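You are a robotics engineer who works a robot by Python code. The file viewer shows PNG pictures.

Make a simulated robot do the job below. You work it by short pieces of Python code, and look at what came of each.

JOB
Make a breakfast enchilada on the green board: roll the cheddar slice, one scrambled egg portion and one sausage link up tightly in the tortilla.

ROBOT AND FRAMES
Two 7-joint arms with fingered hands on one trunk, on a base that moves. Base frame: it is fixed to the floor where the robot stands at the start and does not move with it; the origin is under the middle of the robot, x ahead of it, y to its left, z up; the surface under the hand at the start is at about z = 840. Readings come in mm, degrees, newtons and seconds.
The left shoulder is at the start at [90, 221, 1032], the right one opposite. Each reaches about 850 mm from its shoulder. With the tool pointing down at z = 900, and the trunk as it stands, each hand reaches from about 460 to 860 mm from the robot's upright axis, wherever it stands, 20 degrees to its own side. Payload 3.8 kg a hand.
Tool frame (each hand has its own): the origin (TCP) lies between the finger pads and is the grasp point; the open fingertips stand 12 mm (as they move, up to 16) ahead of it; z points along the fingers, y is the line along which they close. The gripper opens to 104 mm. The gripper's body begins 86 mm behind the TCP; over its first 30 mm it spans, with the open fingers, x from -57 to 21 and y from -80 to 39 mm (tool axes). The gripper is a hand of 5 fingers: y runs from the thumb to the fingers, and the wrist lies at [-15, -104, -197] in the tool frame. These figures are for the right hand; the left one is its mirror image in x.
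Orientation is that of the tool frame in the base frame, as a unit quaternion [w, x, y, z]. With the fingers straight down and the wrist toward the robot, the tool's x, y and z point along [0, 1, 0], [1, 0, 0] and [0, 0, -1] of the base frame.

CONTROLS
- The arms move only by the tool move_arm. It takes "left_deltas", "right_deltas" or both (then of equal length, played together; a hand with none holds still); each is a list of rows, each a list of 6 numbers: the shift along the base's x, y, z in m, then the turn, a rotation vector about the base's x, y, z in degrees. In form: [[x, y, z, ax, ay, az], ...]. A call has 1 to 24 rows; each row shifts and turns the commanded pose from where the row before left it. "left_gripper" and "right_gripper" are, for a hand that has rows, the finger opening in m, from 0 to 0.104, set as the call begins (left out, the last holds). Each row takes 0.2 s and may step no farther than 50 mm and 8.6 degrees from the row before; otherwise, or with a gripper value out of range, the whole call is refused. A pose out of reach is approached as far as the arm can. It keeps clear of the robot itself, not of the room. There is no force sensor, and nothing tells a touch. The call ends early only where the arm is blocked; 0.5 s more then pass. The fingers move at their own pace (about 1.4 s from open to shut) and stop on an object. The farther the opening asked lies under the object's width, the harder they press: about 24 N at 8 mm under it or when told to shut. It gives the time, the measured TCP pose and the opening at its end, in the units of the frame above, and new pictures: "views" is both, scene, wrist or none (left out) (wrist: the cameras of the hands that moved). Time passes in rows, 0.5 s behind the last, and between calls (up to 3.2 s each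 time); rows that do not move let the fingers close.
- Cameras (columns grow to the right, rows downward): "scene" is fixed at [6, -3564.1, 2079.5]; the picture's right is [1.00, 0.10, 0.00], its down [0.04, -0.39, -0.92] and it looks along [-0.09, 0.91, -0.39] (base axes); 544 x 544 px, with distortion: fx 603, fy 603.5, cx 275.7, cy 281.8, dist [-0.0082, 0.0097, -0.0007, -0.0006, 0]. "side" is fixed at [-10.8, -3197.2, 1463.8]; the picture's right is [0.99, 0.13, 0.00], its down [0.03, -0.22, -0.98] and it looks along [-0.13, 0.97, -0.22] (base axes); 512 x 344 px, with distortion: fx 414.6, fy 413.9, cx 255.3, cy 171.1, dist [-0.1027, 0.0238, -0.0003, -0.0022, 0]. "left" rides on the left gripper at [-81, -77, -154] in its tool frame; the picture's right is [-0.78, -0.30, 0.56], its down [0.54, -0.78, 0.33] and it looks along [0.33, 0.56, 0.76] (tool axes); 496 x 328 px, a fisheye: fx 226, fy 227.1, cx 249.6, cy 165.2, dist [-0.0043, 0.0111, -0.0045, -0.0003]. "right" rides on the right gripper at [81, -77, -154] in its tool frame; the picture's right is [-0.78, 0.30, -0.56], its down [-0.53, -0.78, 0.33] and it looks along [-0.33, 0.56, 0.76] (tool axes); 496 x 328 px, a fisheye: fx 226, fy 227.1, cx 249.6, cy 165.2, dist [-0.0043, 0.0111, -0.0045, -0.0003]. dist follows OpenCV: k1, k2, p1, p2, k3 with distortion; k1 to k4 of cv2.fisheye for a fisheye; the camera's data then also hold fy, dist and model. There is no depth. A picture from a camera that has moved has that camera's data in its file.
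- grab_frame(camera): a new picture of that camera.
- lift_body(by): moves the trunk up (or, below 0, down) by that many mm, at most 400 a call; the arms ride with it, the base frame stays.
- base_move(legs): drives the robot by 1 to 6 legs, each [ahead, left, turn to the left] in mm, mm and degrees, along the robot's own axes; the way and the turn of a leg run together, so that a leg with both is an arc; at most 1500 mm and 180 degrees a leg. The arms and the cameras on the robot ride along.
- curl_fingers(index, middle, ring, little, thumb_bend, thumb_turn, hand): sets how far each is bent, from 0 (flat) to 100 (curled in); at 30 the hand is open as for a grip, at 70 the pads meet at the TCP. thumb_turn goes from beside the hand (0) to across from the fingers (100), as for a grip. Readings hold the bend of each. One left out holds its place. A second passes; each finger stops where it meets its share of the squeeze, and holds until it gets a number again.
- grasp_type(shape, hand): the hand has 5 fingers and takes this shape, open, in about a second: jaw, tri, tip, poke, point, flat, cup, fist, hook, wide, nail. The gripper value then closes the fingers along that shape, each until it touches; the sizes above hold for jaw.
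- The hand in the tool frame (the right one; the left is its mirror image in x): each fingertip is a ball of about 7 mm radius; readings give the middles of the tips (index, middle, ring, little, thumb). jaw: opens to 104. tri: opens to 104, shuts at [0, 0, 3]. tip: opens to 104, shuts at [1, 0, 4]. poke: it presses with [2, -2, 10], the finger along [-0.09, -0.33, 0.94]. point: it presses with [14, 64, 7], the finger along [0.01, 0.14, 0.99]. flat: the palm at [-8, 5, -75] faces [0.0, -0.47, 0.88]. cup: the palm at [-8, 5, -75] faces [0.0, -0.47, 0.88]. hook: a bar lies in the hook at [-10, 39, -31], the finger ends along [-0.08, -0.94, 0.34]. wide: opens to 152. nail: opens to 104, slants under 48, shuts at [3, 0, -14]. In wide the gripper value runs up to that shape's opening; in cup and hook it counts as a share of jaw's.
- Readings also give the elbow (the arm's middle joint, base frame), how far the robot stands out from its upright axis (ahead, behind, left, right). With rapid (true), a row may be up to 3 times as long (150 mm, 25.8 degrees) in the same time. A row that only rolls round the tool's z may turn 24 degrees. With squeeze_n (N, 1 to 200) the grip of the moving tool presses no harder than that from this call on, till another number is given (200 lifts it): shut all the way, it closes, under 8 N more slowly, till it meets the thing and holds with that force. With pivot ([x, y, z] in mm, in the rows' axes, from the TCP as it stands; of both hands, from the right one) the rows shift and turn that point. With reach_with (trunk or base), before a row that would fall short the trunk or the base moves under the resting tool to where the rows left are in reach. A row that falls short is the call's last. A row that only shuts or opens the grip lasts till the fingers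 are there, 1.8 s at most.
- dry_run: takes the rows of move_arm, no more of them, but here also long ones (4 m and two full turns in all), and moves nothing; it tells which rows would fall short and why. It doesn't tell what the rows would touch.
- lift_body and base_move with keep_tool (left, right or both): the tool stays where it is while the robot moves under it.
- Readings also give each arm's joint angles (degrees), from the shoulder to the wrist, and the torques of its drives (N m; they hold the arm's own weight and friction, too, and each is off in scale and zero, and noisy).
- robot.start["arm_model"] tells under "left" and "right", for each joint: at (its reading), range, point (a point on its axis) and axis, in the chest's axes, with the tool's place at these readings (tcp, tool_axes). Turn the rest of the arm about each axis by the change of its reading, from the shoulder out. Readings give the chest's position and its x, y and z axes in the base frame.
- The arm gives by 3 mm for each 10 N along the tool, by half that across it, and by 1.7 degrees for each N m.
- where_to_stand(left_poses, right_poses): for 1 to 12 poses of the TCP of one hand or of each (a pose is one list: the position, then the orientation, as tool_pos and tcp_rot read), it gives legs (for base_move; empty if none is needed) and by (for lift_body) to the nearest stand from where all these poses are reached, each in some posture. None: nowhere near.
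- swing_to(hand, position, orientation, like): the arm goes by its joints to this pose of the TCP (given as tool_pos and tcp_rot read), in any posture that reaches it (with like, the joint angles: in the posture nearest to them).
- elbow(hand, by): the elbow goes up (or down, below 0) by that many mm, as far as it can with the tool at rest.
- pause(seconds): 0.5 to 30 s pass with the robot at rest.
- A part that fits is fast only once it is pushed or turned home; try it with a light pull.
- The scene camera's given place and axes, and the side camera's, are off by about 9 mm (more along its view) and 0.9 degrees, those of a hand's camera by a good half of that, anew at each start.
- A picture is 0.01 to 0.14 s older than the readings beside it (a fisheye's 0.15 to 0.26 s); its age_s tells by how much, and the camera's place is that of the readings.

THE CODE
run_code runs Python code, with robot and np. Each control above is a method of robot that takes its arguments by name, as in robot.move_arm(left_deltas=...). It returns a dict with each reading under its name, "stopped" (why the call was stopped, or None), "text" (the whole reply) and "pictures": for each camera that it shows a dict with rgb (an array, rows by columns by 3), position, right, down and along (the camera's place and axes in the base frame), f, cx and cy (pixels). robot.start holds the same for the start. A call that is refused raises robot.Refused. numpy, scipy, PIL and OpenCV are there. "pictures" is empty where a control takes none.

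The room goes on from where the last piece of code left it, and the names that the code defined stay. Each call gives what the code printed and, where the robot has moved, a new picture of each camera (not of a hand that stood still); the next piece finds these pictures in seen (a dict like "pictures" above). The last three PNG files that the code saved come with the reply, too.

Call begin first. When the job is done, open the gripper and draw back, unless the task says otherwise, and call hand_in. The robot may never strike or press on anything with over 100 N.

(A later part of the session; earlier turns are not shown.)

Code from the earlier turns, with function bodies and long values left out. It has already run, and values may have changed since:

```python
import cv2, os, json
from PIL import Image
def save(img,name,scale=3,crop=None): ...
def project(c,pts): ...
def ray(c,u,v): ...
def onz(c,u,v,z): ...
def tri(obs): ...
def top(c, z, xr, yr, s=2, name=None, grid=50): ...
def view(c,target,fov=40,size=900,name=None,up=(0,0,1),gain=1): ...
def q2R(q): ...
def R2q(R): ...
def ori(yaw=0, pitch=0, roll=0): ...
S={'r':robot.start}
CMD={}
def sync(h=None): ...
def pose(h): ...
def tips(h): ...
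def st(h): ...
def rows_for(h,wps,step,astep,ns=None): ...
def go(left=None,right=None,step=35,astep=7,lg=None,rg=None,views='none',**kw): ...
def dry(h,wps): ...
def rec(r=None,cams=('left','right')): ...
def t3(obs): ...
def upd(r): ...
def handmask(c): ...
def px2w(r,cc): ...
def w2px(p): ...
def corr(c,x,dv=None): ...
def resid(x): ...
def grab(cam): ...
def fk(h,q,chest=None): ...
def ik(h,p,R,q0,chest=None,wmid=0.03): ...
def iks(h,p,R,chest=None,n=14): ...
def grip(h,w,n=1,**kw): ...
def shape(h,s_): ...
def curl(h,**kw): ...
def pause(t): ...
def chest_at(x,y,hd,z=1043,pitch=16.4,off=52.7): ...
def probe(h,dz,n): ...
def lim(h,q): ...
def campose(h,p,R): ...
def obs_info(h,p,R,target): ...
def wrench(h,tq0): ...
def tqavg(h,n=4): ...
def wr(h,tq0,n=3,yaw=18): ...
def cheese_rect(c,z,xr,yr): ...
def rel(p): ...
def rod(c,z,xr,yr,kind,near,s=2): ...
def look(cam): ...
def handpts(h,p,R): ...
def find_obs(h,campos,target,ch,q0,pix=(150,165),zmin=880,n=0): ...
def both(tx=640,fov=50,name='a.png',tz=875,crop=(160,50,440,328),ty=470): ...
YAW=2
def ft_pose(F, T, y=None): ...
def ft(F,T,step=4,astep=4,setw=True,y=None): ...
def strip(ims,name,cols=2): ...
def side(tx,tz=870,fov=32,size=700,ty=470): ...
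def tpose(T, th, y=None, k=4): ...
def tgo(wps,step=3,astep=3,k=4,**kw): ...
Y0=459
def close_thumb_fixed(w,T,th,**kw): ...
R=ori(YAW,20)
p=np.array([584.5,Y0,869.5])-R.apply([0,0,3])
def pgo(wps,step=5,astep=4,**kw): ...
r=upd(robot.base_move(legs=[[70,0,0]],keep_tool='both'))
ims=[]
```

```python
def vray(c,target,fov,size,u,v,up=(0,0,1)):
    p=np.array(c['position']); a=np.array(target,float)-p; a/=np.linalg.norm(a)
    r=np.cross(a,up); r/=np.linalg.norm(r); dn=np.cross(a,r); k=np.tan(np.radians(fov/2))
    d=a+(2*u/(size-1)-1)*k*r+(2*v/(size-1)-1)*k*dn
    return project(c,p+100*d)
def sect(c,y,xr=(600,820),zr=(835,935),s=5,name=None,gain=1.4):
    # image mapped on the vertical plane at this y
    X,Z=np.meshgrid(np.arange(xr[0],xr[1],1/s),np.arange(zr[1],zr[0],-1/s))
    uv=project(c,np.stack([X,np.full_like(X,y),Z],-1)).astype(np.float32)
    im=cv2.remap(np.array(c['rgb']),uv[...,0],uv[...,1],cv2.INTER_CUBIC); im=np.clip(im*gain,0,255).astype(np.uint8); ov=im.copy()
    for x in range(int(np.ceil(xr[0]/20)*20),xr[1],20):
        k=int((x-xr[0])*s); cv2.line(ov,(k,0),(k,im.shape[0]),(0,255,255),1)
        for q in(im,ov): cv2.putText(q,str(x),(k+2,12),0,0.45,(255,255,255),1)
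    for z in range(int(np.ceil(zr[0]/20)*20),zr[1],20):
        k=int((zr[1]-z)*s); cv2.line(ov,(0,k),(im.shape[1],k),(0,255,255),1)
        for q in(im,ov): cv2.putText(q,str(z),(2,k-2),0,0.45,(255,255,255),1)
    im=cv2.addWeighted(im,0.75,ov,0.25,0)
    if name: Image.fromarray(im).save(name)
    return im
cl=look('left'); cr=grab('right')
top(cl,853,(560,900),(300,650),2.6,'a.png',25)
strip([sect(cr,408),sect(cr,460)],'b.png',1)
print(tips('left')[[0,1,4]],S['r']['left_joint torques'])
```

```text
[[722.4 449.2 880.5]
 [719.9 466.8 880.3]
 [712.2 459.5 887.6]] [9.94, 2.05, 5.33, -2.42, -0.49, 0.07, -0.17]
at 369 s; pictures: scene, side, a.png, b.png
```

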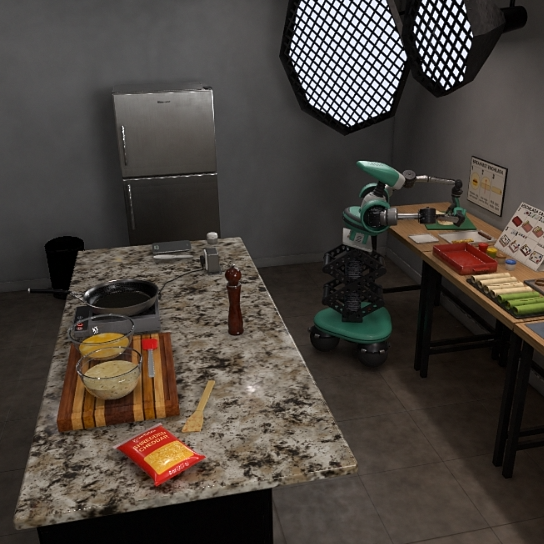

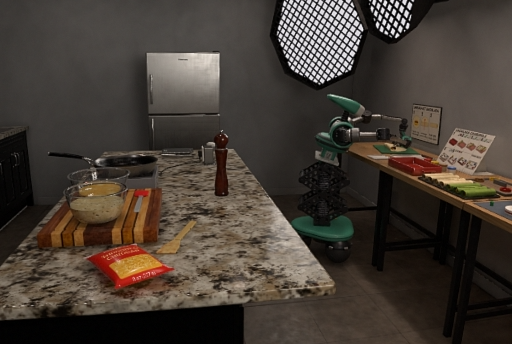

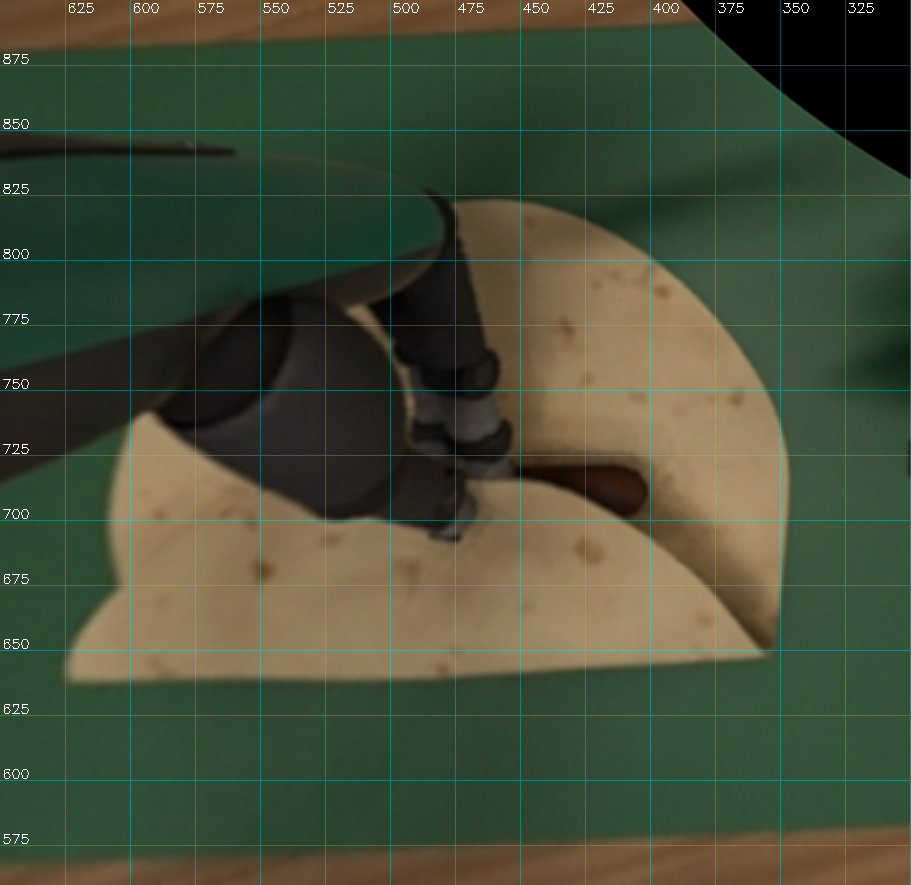

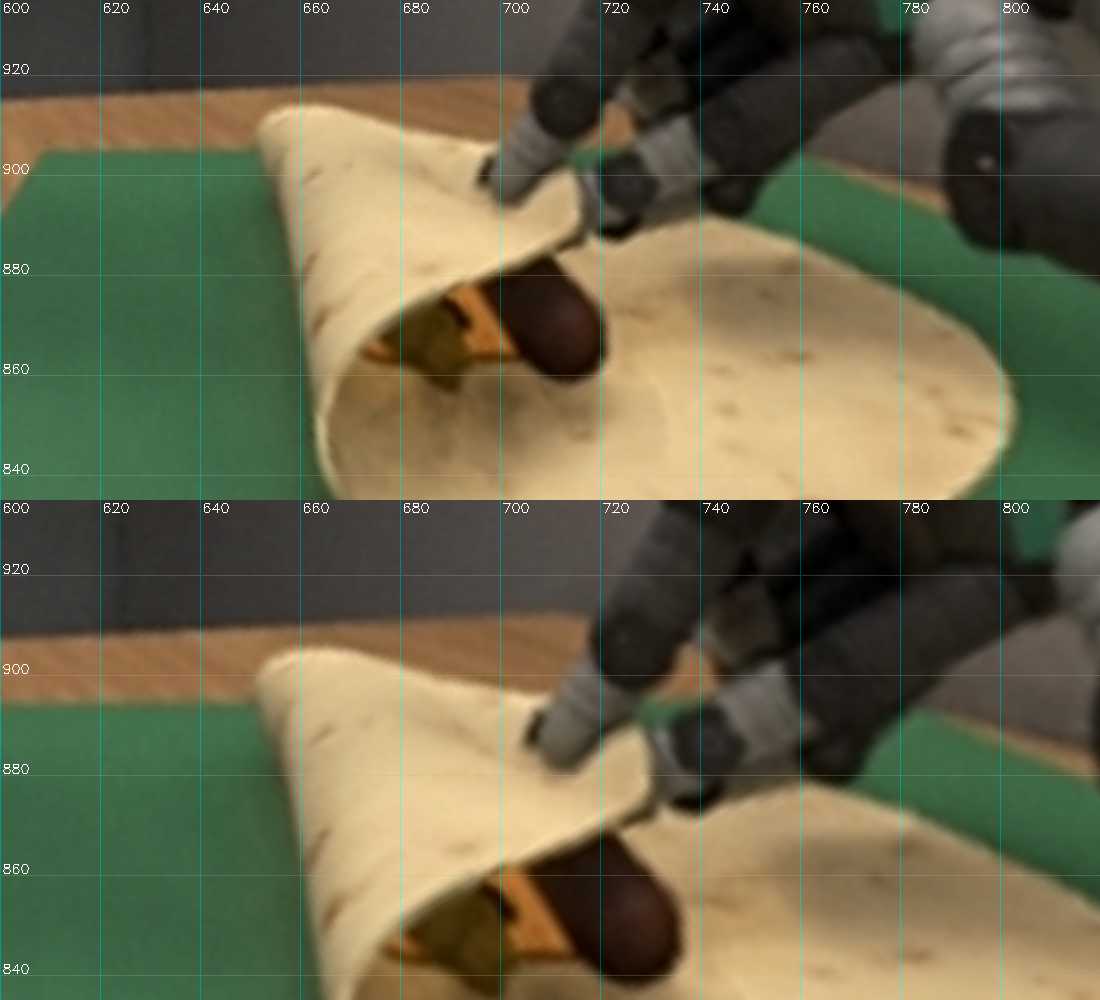

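```python
ims=[]
def sec(y=440,xr=(630,790),zr=(835,925),s=4.4):
    pause(0.5); S['cr']=grab('right'); return sect(S['cr'],y,xr,zr,s)
pgo([(720,887,-45),(728,887,-42)],step=3); ims.append(sec())
pgo([(730,877,-42),(728,871,-42)],step=3); ims.append(sec()); print(tips('left')[[0,1,4]],S['r']['left_joint torques'])
pgo([(715,870,-42)],step=3); ims.append(sec()); print(tips('left')[[0,1,4]],S['r']['left_joint torques'])
strip(ims,'a.png'); save(np.clip(grab('left')['rgb']*1.3,0,255).astype(np.uint8),'b.png',4,(160,70,420,328))
```

```text
left pos [727.4 459.3 889.7] err [-2.6  0.2  0.5] rerr [-0.3  0.4 -0.2] w 0.3 bend [70.0, 71.0, 100.0, 100.0, 70.0, 100.0]
[-46.9, 142.4, 48.7, 55.8, 122.1, -88.7, 10.9] [457.1, 506.6, 1125.9]
left pos [729.6 459.8 876.9] err [-0.4  0.7  3.7] rerr [-0.2  0.3 -0.3] w 0.3 bend [70.0, 71.0, 100.0, 100.0, 70.0, 100.0]
[-48.2, 142.4, 48.6, 55.6, 122.1, -87.4, 10.7] [460.4, 505.1, 1122.9]
[[728.8 450.6 872.9]
 [727.  467.5 872.2]
 [719.  459.9 880.8]] [9.14, 4.05, 5.41, -1.22, -0.12, 0.42, -0.08]
left pos [718.5 457.9 878.7] err [ 1.5 -1.2  6.5] rerr [-0.3  0.2  0. ] w 0.3 bend [70.0, 71.0, 100.0, 100.0, 70.0, 100.0]
[-46.0, 140.0, 48.1, 60.6, 121.3, -86.7, 12.7] [448.0, 510.4, 1130.5]
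[[716.7 448.3 874.3]
 [715.5 465.8 874. ]
 [706.8 459.1 881.6]] [6.21, 3.29, 3.36, -0.11, -0.18, -0.18, -0.18]
at 376 s; pictures: scene, left, side, a.png, b.png
```

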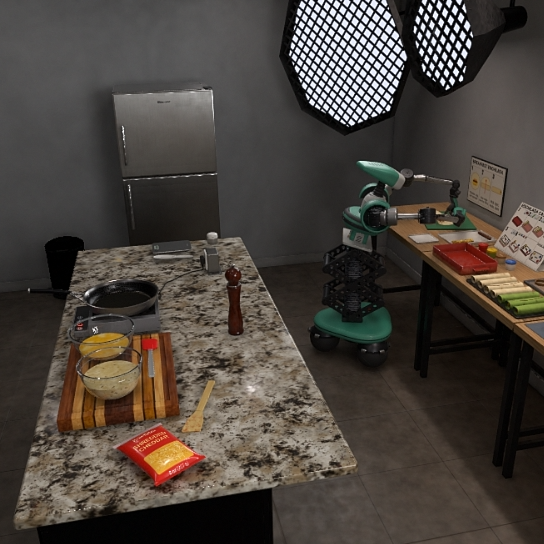

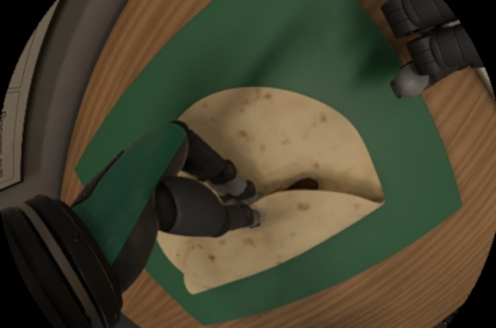

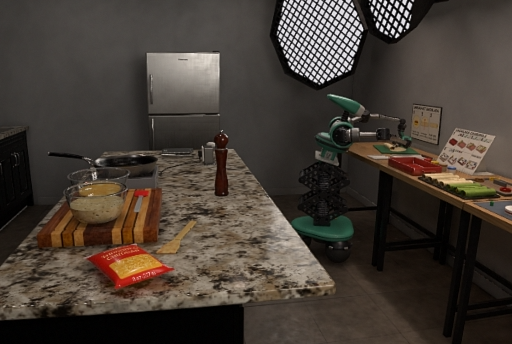

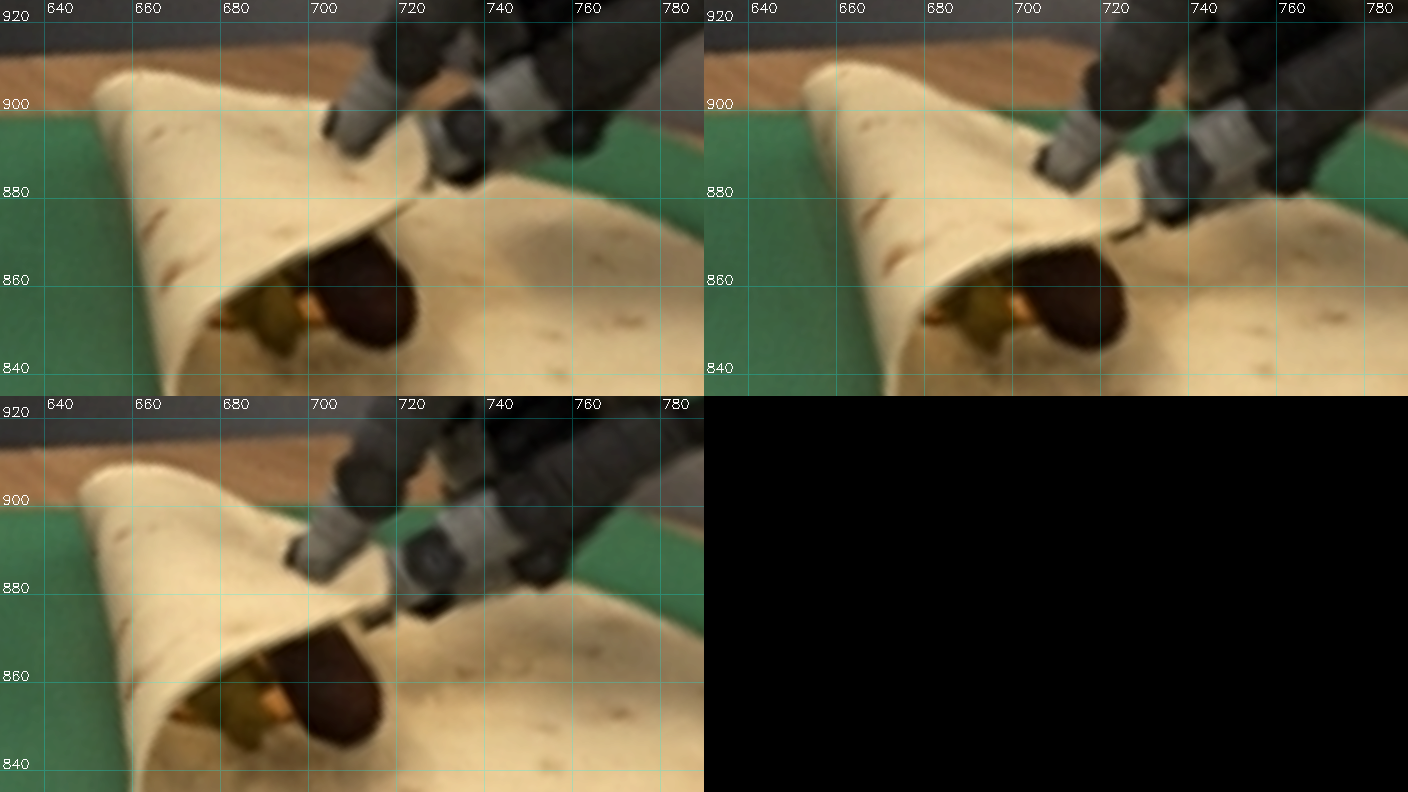

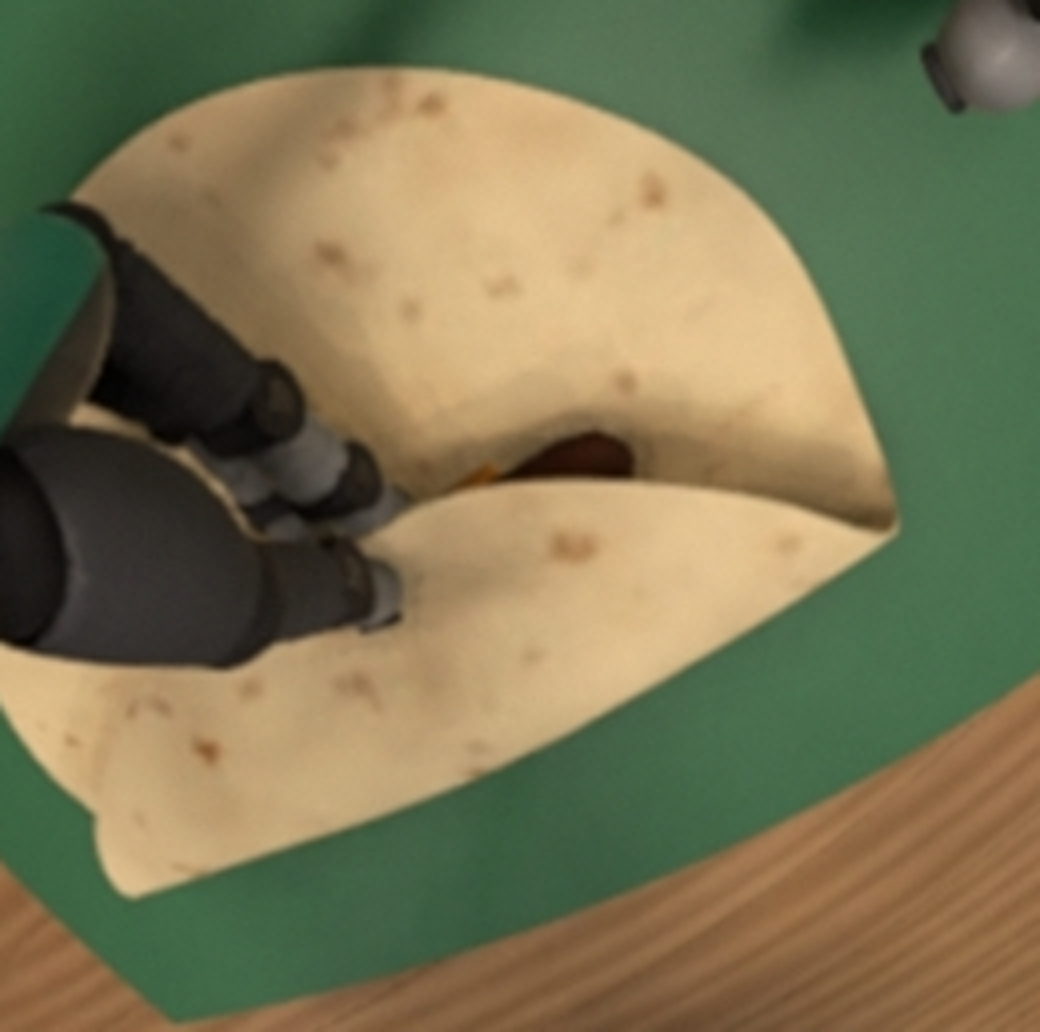

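```python
pgo([(715,878,-42),(722,880,-40)],step=3); print(tips('left')[[0,1,4]],S['r']['left_joint torques'])
cl=look('left'); cr=grab('right')
top(cl,853,(560,900),(300,650),2.6,'a.png',25)
sect(cr,408,(640,760),(835,915),9,'b.png',gain=2.0)
```

```text
left pos [723.1 461.4 882.4] err [-0.8  2.3  0.1] rerr [-0.2 -0.1  0.1] w 0.3 bend [70.0, 71.0, 100.0, 100.0, 70.0, 100.0]
[-44.5, 139.0, 47.9, 62.5, 120.2, -85.0, 13.6] [445.0, 519.0, 1132.1]
[[721.6 451.8 877.9]
 [721.3 469.3 877.8]
 [711.5 461.4 884.1]] [13.37, 4.37, 9.8, -3.82, -0.17, 0.25, -0.09]
at 378 s; pictures: scene, left, side, a.png, b.png
```

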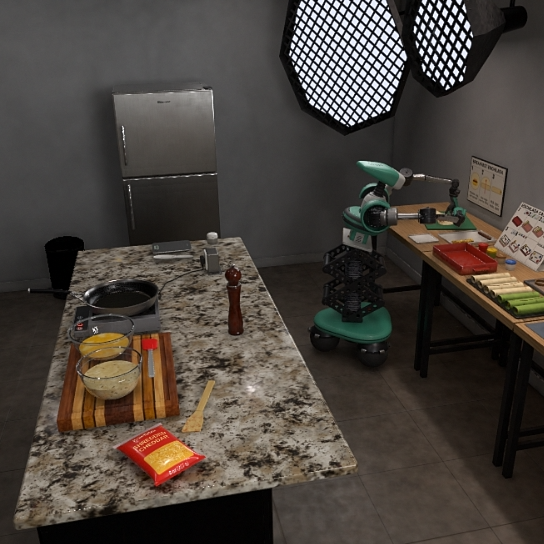

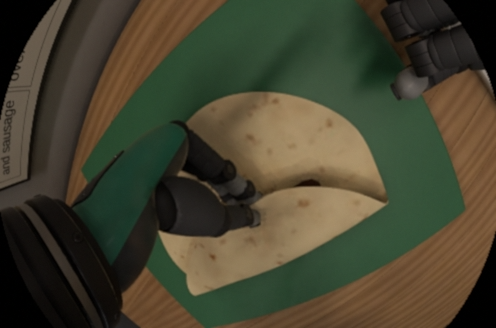

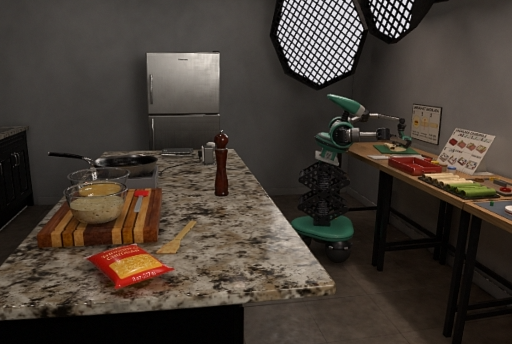

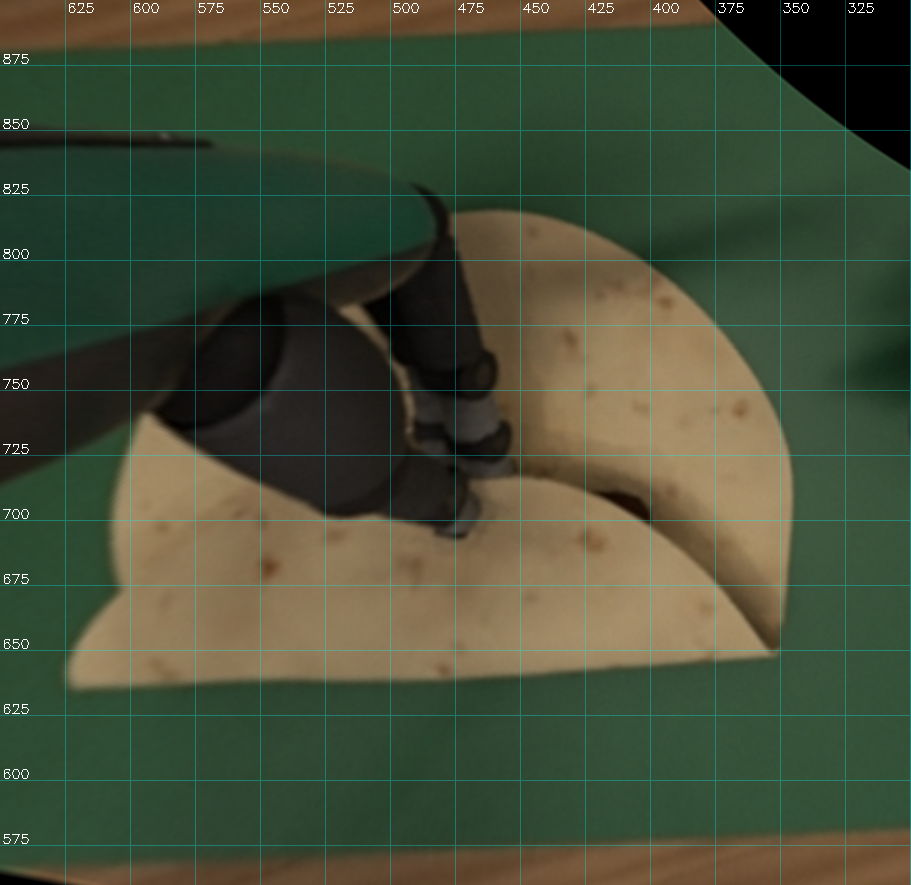

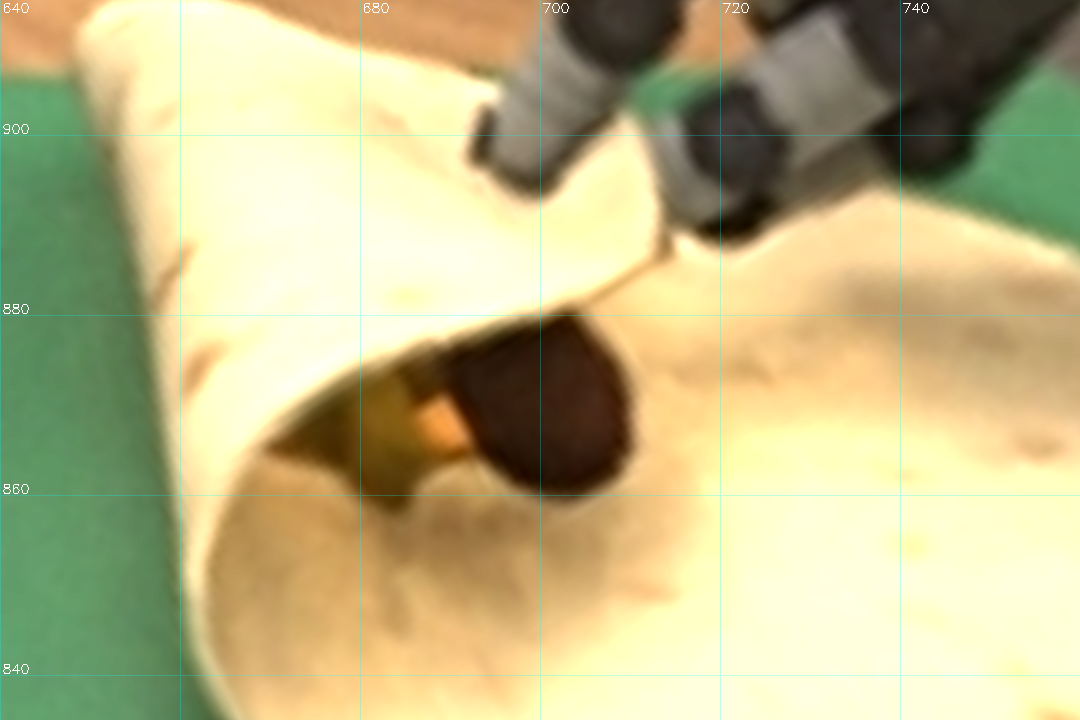

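```python
Y0=460
ims=[]
close_thumb_fixed(10,(711,885),-35); ims.append(sec(450)); print(tips('left')[[0,1,4]])
close_thumb_fixed(25,(709,887),-25); ims.append(sec(450)); print(tips('left')[[0,1,4]])
tgo([(705,897,-20)]); ims.append(sec(450))
strip(ims,'a.png')
```

```text
[[729.  453.7 868.9]
 [728.7 471.2 868.8]
 [710.1 460.6 885. ]]
[[741.9 454.  870.7]
 [742.2 470.2 869.7]
 [706.1 461.1 887.7]]
w 25.6 I [740.3 884. ] M [740.8 883.1] T [703.2 898. ] err [-1.7 -0.2  0.9] tq [-0.27, 0.41, -0.12] elb [380.6, 570.4, 1141.3]
at 383 s; pictures: scene, left, side, a.png
```

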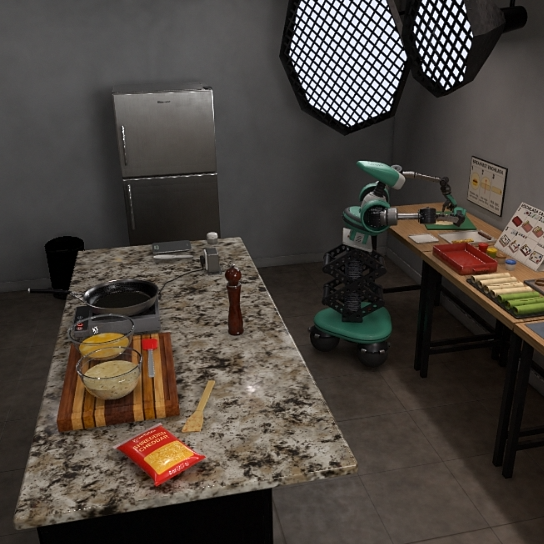

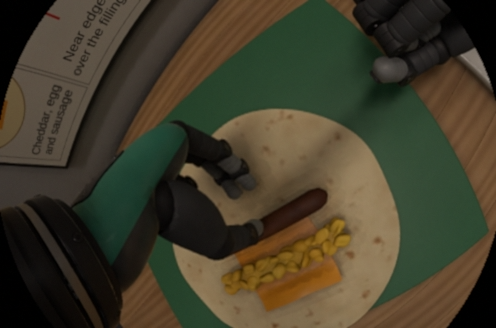

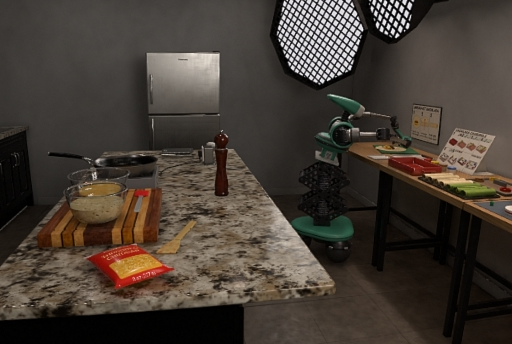

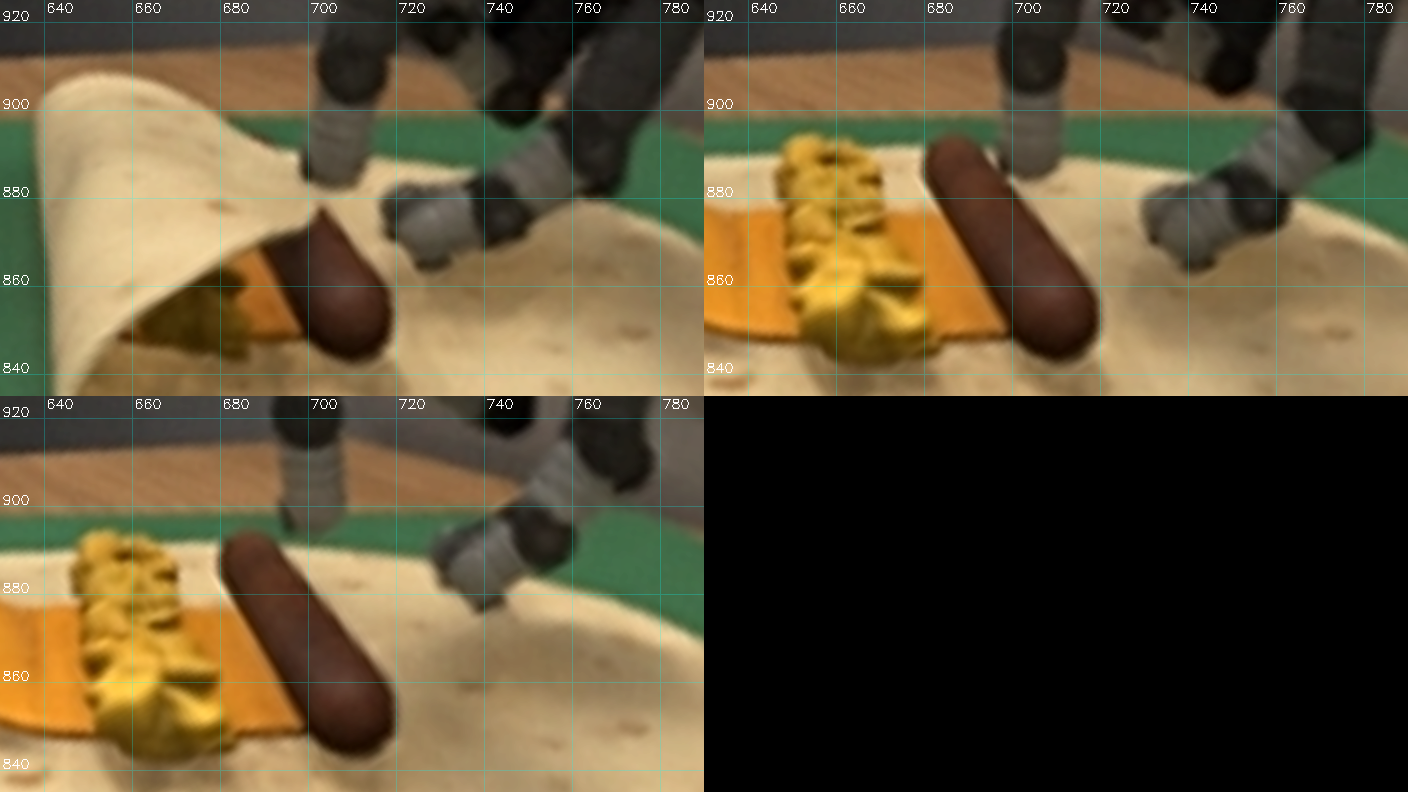

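```python
go(left=([660,520,935],ori(2,0)),step=20)
cl=look('left')
top(cl,853,(520,860),(300,650),2.6,'a.png',25); top(cl,863,(520,860),(300,650),2.6,'b.png',25)
print(rod(cl,863.5,(560,900),(300,650),'s',(700,474)),rod(cl,863,(560,900),(300,650),'egg',(660,474)))
sect(grab('right'),470,(530,750),(835,915),5,'c.png')
```

```text
(array([704. , 468.5], dtype=float32), np.float32(91.44109), np.float32(136.07018), np.float32(18.157782)) (array([665.4, 469.2], dtype=float32), np.float32(90.654785), np.float32(143.70201), np.float32(32.997883))
at 385 s; pictures: scene, left, side, a.png, b.png, c.png
```

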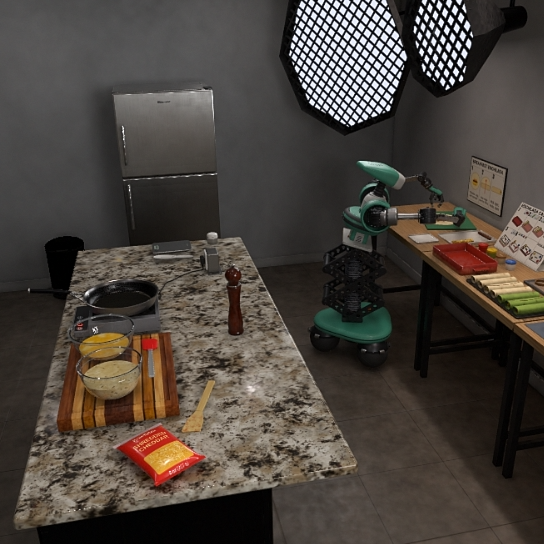

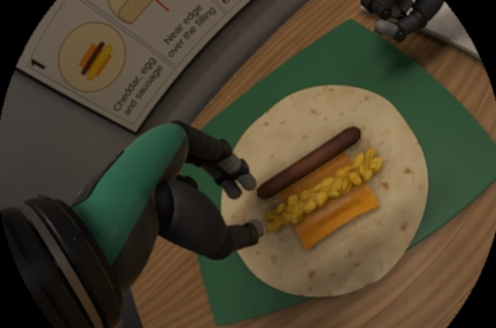

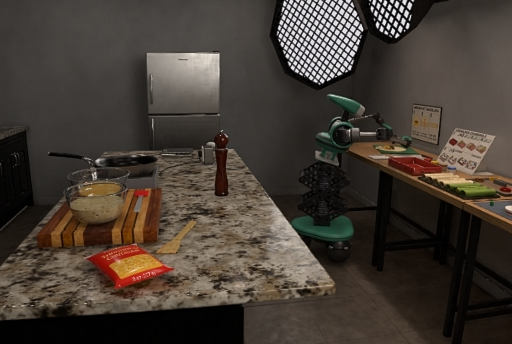

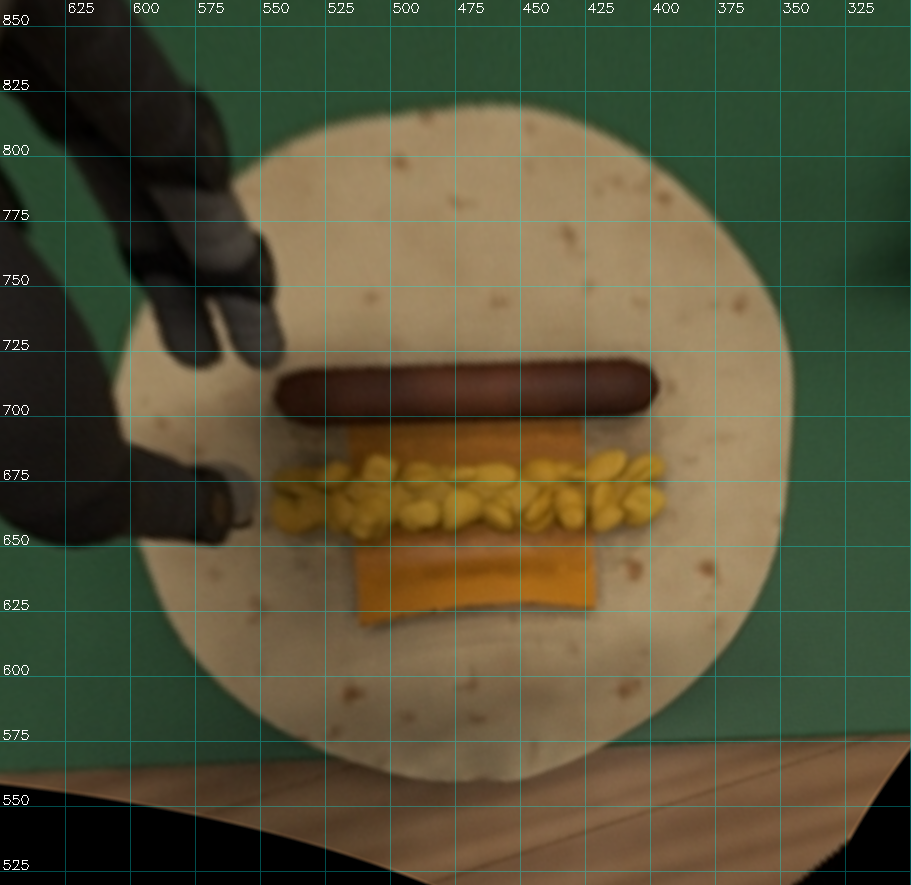

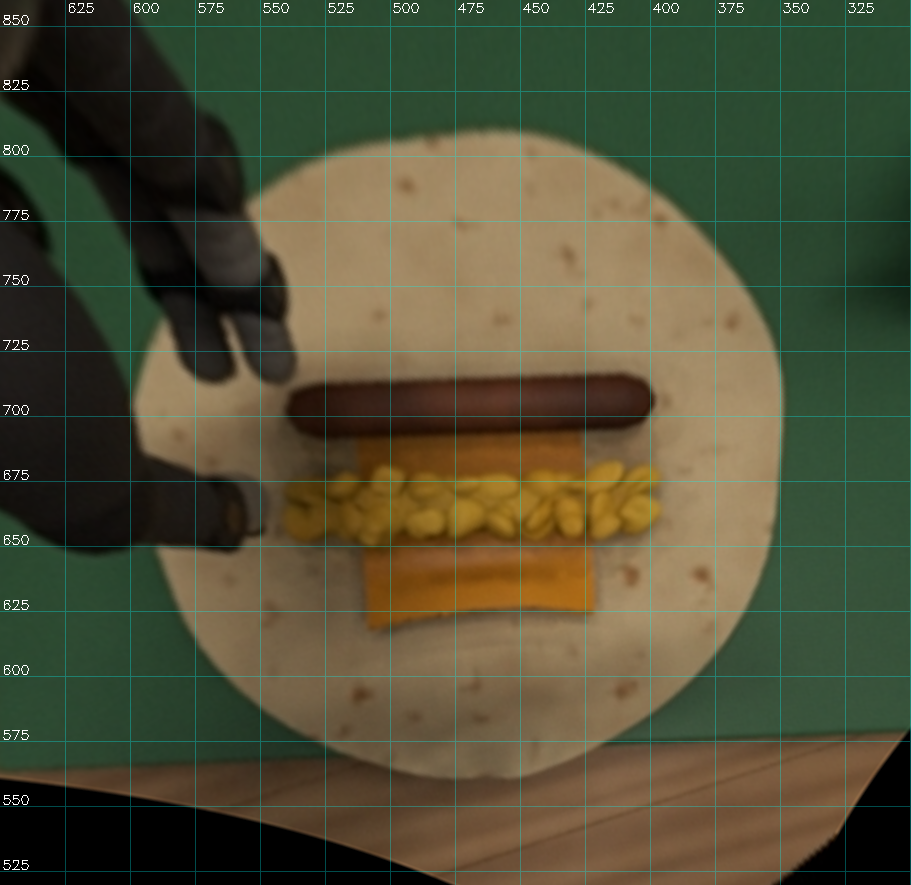

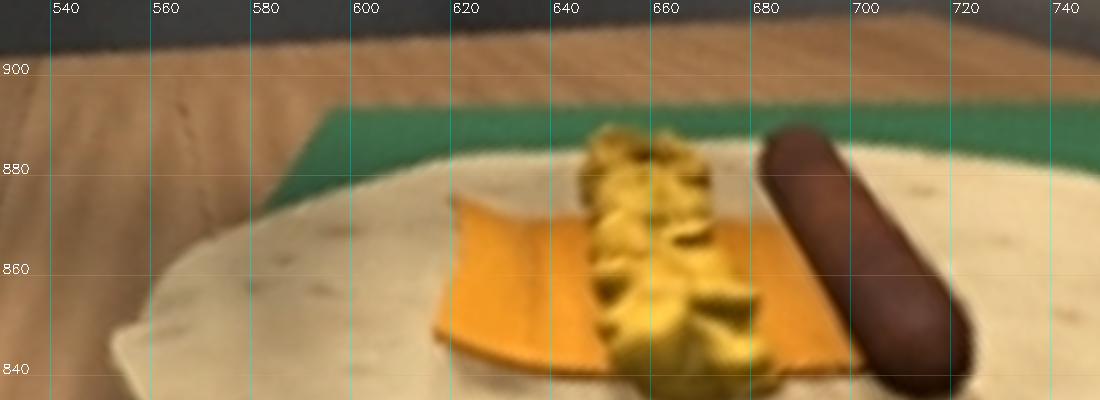

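```python
go(right=([730,335,915],ori(78,50)),step=15)
grip('left',33)
go(left=([590,472,915],ori(2,15)),step=20)
r=upd(robot.base_move(legs=[[-70,0,0]],keep_tool='both')); print(r['robot x, y, heading']); st('left'); st('right')
Y0=472
tgo([(540,880,20),(540,856,20)],step=10)
tgo([(543,850.5,20)])
def sec(y=470,xr=(530,690),zr=(835,915),s=4.4):
    pause(0.5); S['cr']=grab('right'); return sect(S['cr'],y,xr,zr,s)
ims=[sec(472,(530,630),(835,895),7)]
tgo([(549,850.5,20)]); ims.append(sec(472,(530,630),(835,895),7))
def lcam(name='b.png'): save(np.clip(grab('left')['rgb']*1.4,0,255).astype(np.uint8),name,6,(190,150,330,280))
strip(ims,'a.png'); lcam()
```

```text
[66.2, 126.7, -0.4]
left pos [590.  472.8 913.2] err [ 0.   0.8 -1.8] rerr [-0.3 -0.1  0.1] w 33.1 bend [57.0, 57.0, 95.0, 96.0, 57.0, 100.0]
right pos [732.1 332.7 911.7] err [ 2.1 -2.3 -3.3] rerr [-0.4  0.3  0.2] w 0.0 bend [100.0, 100.0, 100.0, 100.0, 86.0, 85.0]
w 33.1 I [583.4 871.5] M [583.8 872.4] T [539.1 857.1] err [-1.   0.9  1.1] tq [-0.61, 0.81, -0.06] elb [110.2, 604.7, 909.9]
w 33.1 I [585.9 864.4] M [586.3 865.3] T [541.6 850. ] err [-1.5  1.  -0.5] tq [-0.61, 0.85, -0.08] elb [109.5, 607.0, 907.1]
w 33.1 I [591.9 864.4] M [592.3 865.3] T [547.5 850.1] err [-1.5  2.3 -0.4] tq [-0.62, 0.89, -0.12] elb [116.8, 608.8, 912.4]
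at 394 s; pictures: scene, right, left, side, a.png, b.png
```

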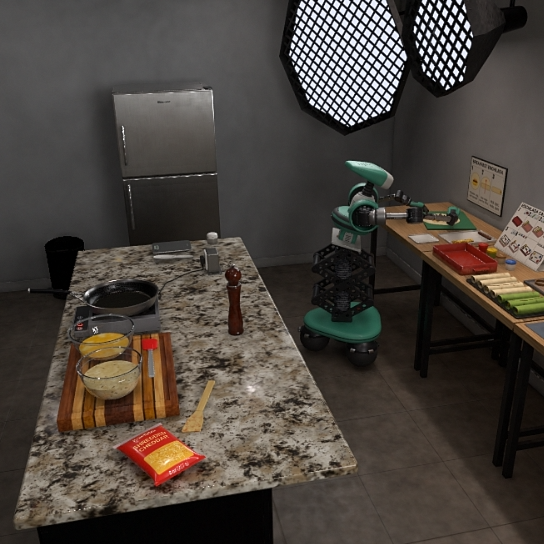

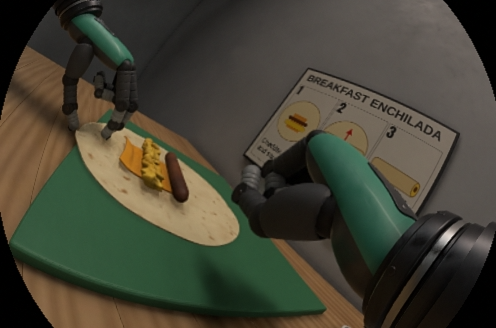

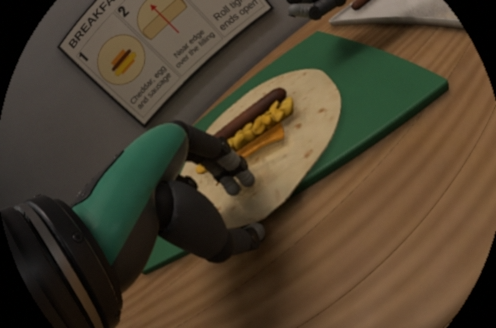

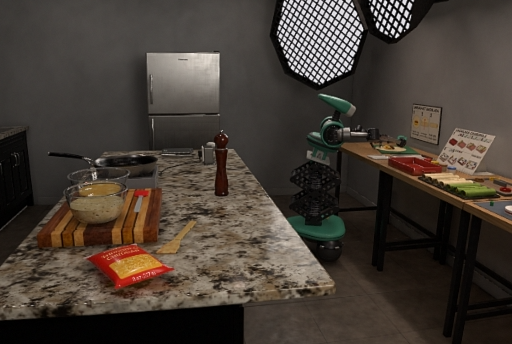

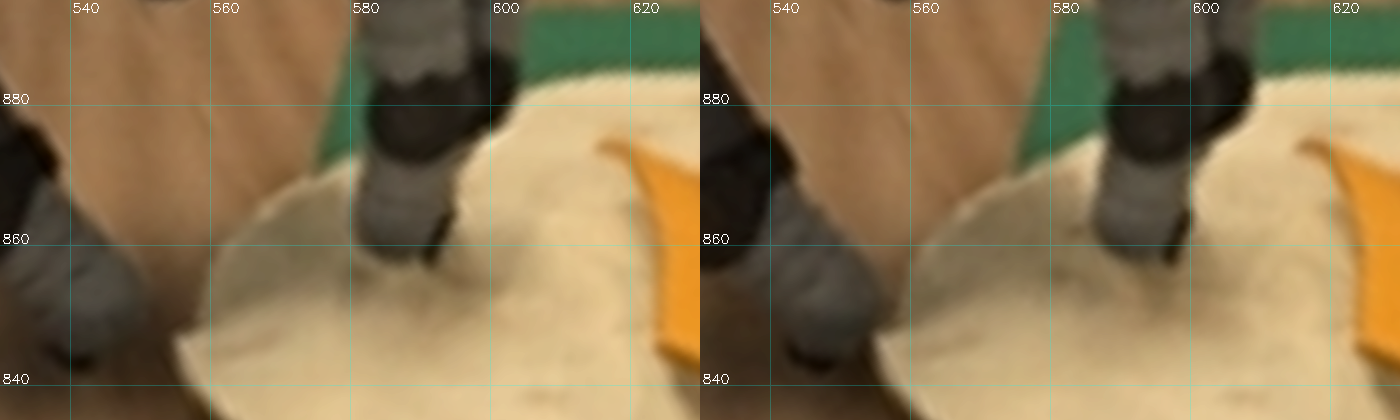

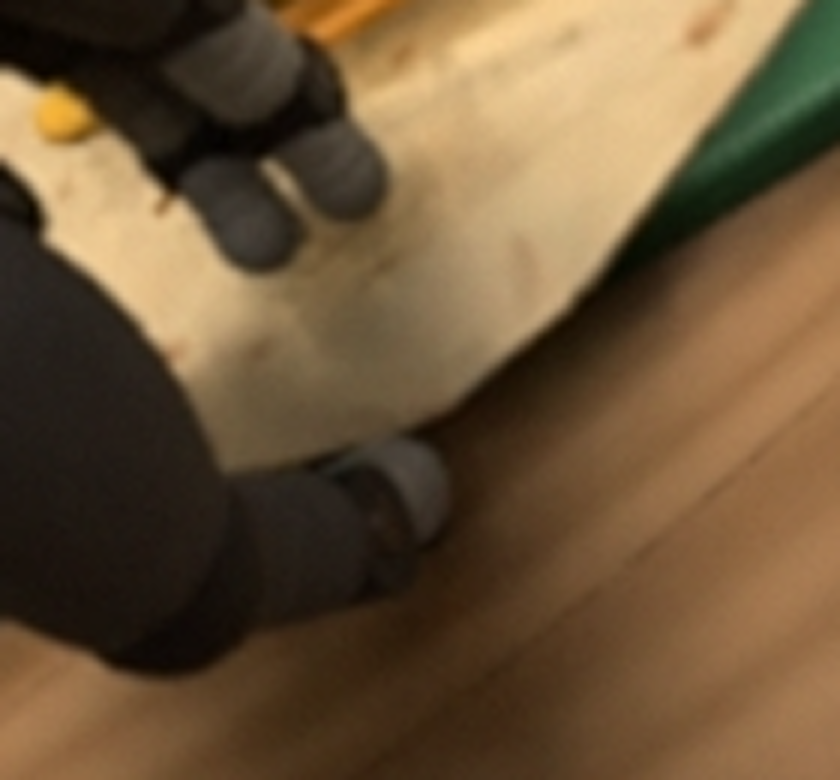

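```python
CMD['left']=(CMD['left'][0]+np.array([-1.3,1,0]),CMD['left'][1])
ims=[]
Z=lambda: ims.append(sec(472,(530,630),(835,895),7))
tgo([(552,851,23),(553.5,856,31)]); Z()
tgo([(556,862,38)]); Z()
tgo([(561,869,42)]); Z()
strip(ims,'a.png'); lcam()
```

```text
w 33.1 I [594.7 878.3] M [594.9 879.4] T [553.9 855.7] err [ 0.4  0.4 -0.3] tq [-0.6, 0.85, -0.14] elb [85.6, 584.3, 879.2]
w 33.1 I [594.  888.6] M [594.1 889.7] T [556.2 861.4] err [ 0.2  0.2 -0.7] tq [-0.45, 0.96, -0.05] elb [69.2, 571.4, 865.5]
w 33.1 I [597.4 899.6] M [597.3 900.9] T [561.5 869.8] err [ 0.5 -0.   0.8] tq [-0.45, 0.98, -0.17] elb [64.7, 559.1, 854.6]
at 399 s; pictures: scene, left, side, a.png, b.png
```

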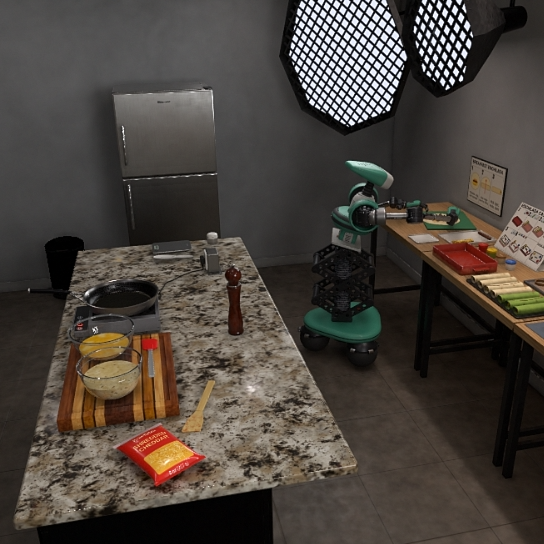

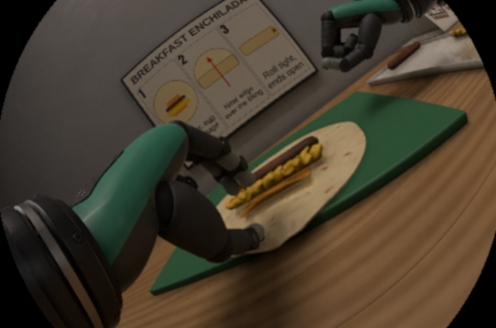

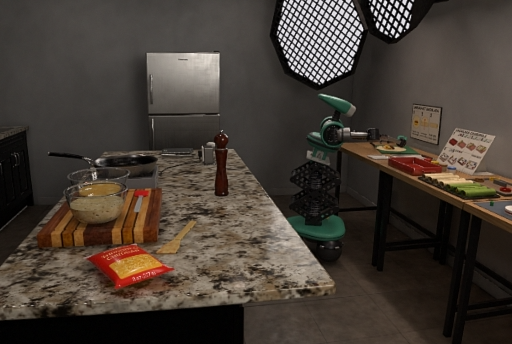

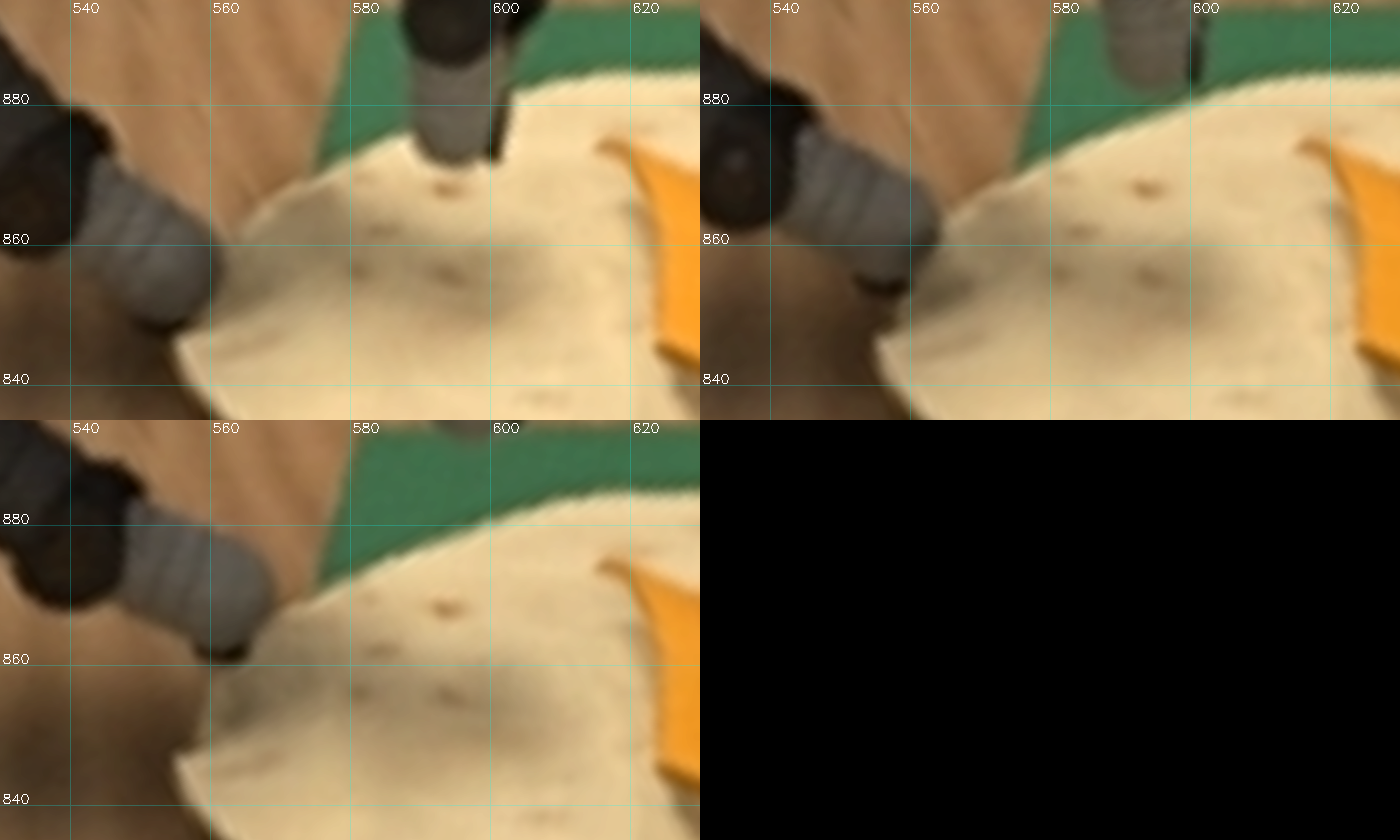

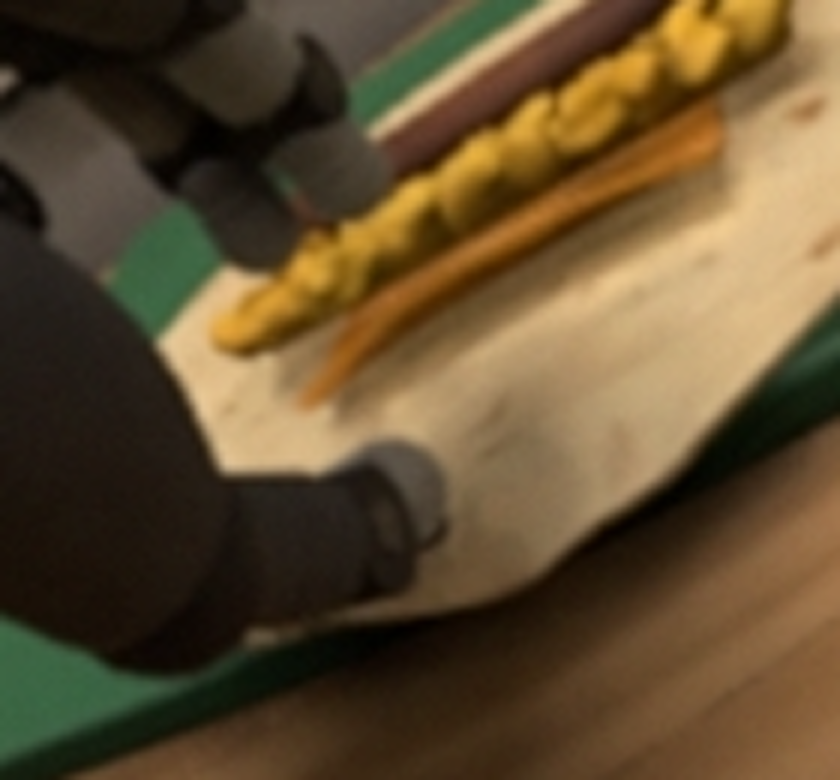

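```python
tgo([(541,868,30)],step=8,astep=5); Y0=457
tgo([(540,856,20),(542,849.5,20)],step=6,astep=5)
ims=[]
Z=lambda: ims.append(sec(Y0,(530,630),(835,895),7))
Z()
tgo([(550,849.5,20)]); Z()
tgo([(553,851,25),(555.5,855.5,32)]); Z()
strip(ims,'a.png'); lcam()
```

```text
w 33.1 I [582.8 889.8] M [583.  890.8] T [541.7 867.8] err [ 0.6 -0.3 -0.2] tq [-0.53, 0.88, -0.07] elb [80.0, 586.5, 886.2]
w 33.1 I [586.4 863.9] M [586.8 864.8] T [542.1 849.5] err [ 0.  -0.8 -0. ] tq [-0.66, 0.72, -0.11] elb [117.8, 612.0, 916.4]
w 32.6 I [594.7 864.7] M [595.1 865.6] T [549.6 849.6] err [0.3 0.4 0.9] tq [-0.54, 0.52, -0.15] elb [124.7, 615.8, 926.1]
w 31.8 I [597.7 879.2] M [597.8 880.3] T [557.6 856.1] err [ 1.3  0.  -0.5] tq [-0.7, 0.89, -0.14] elb [92.4, 590.1, 889.2]
at 406 s; pictures: scene, left, side, a.png, b.png
```

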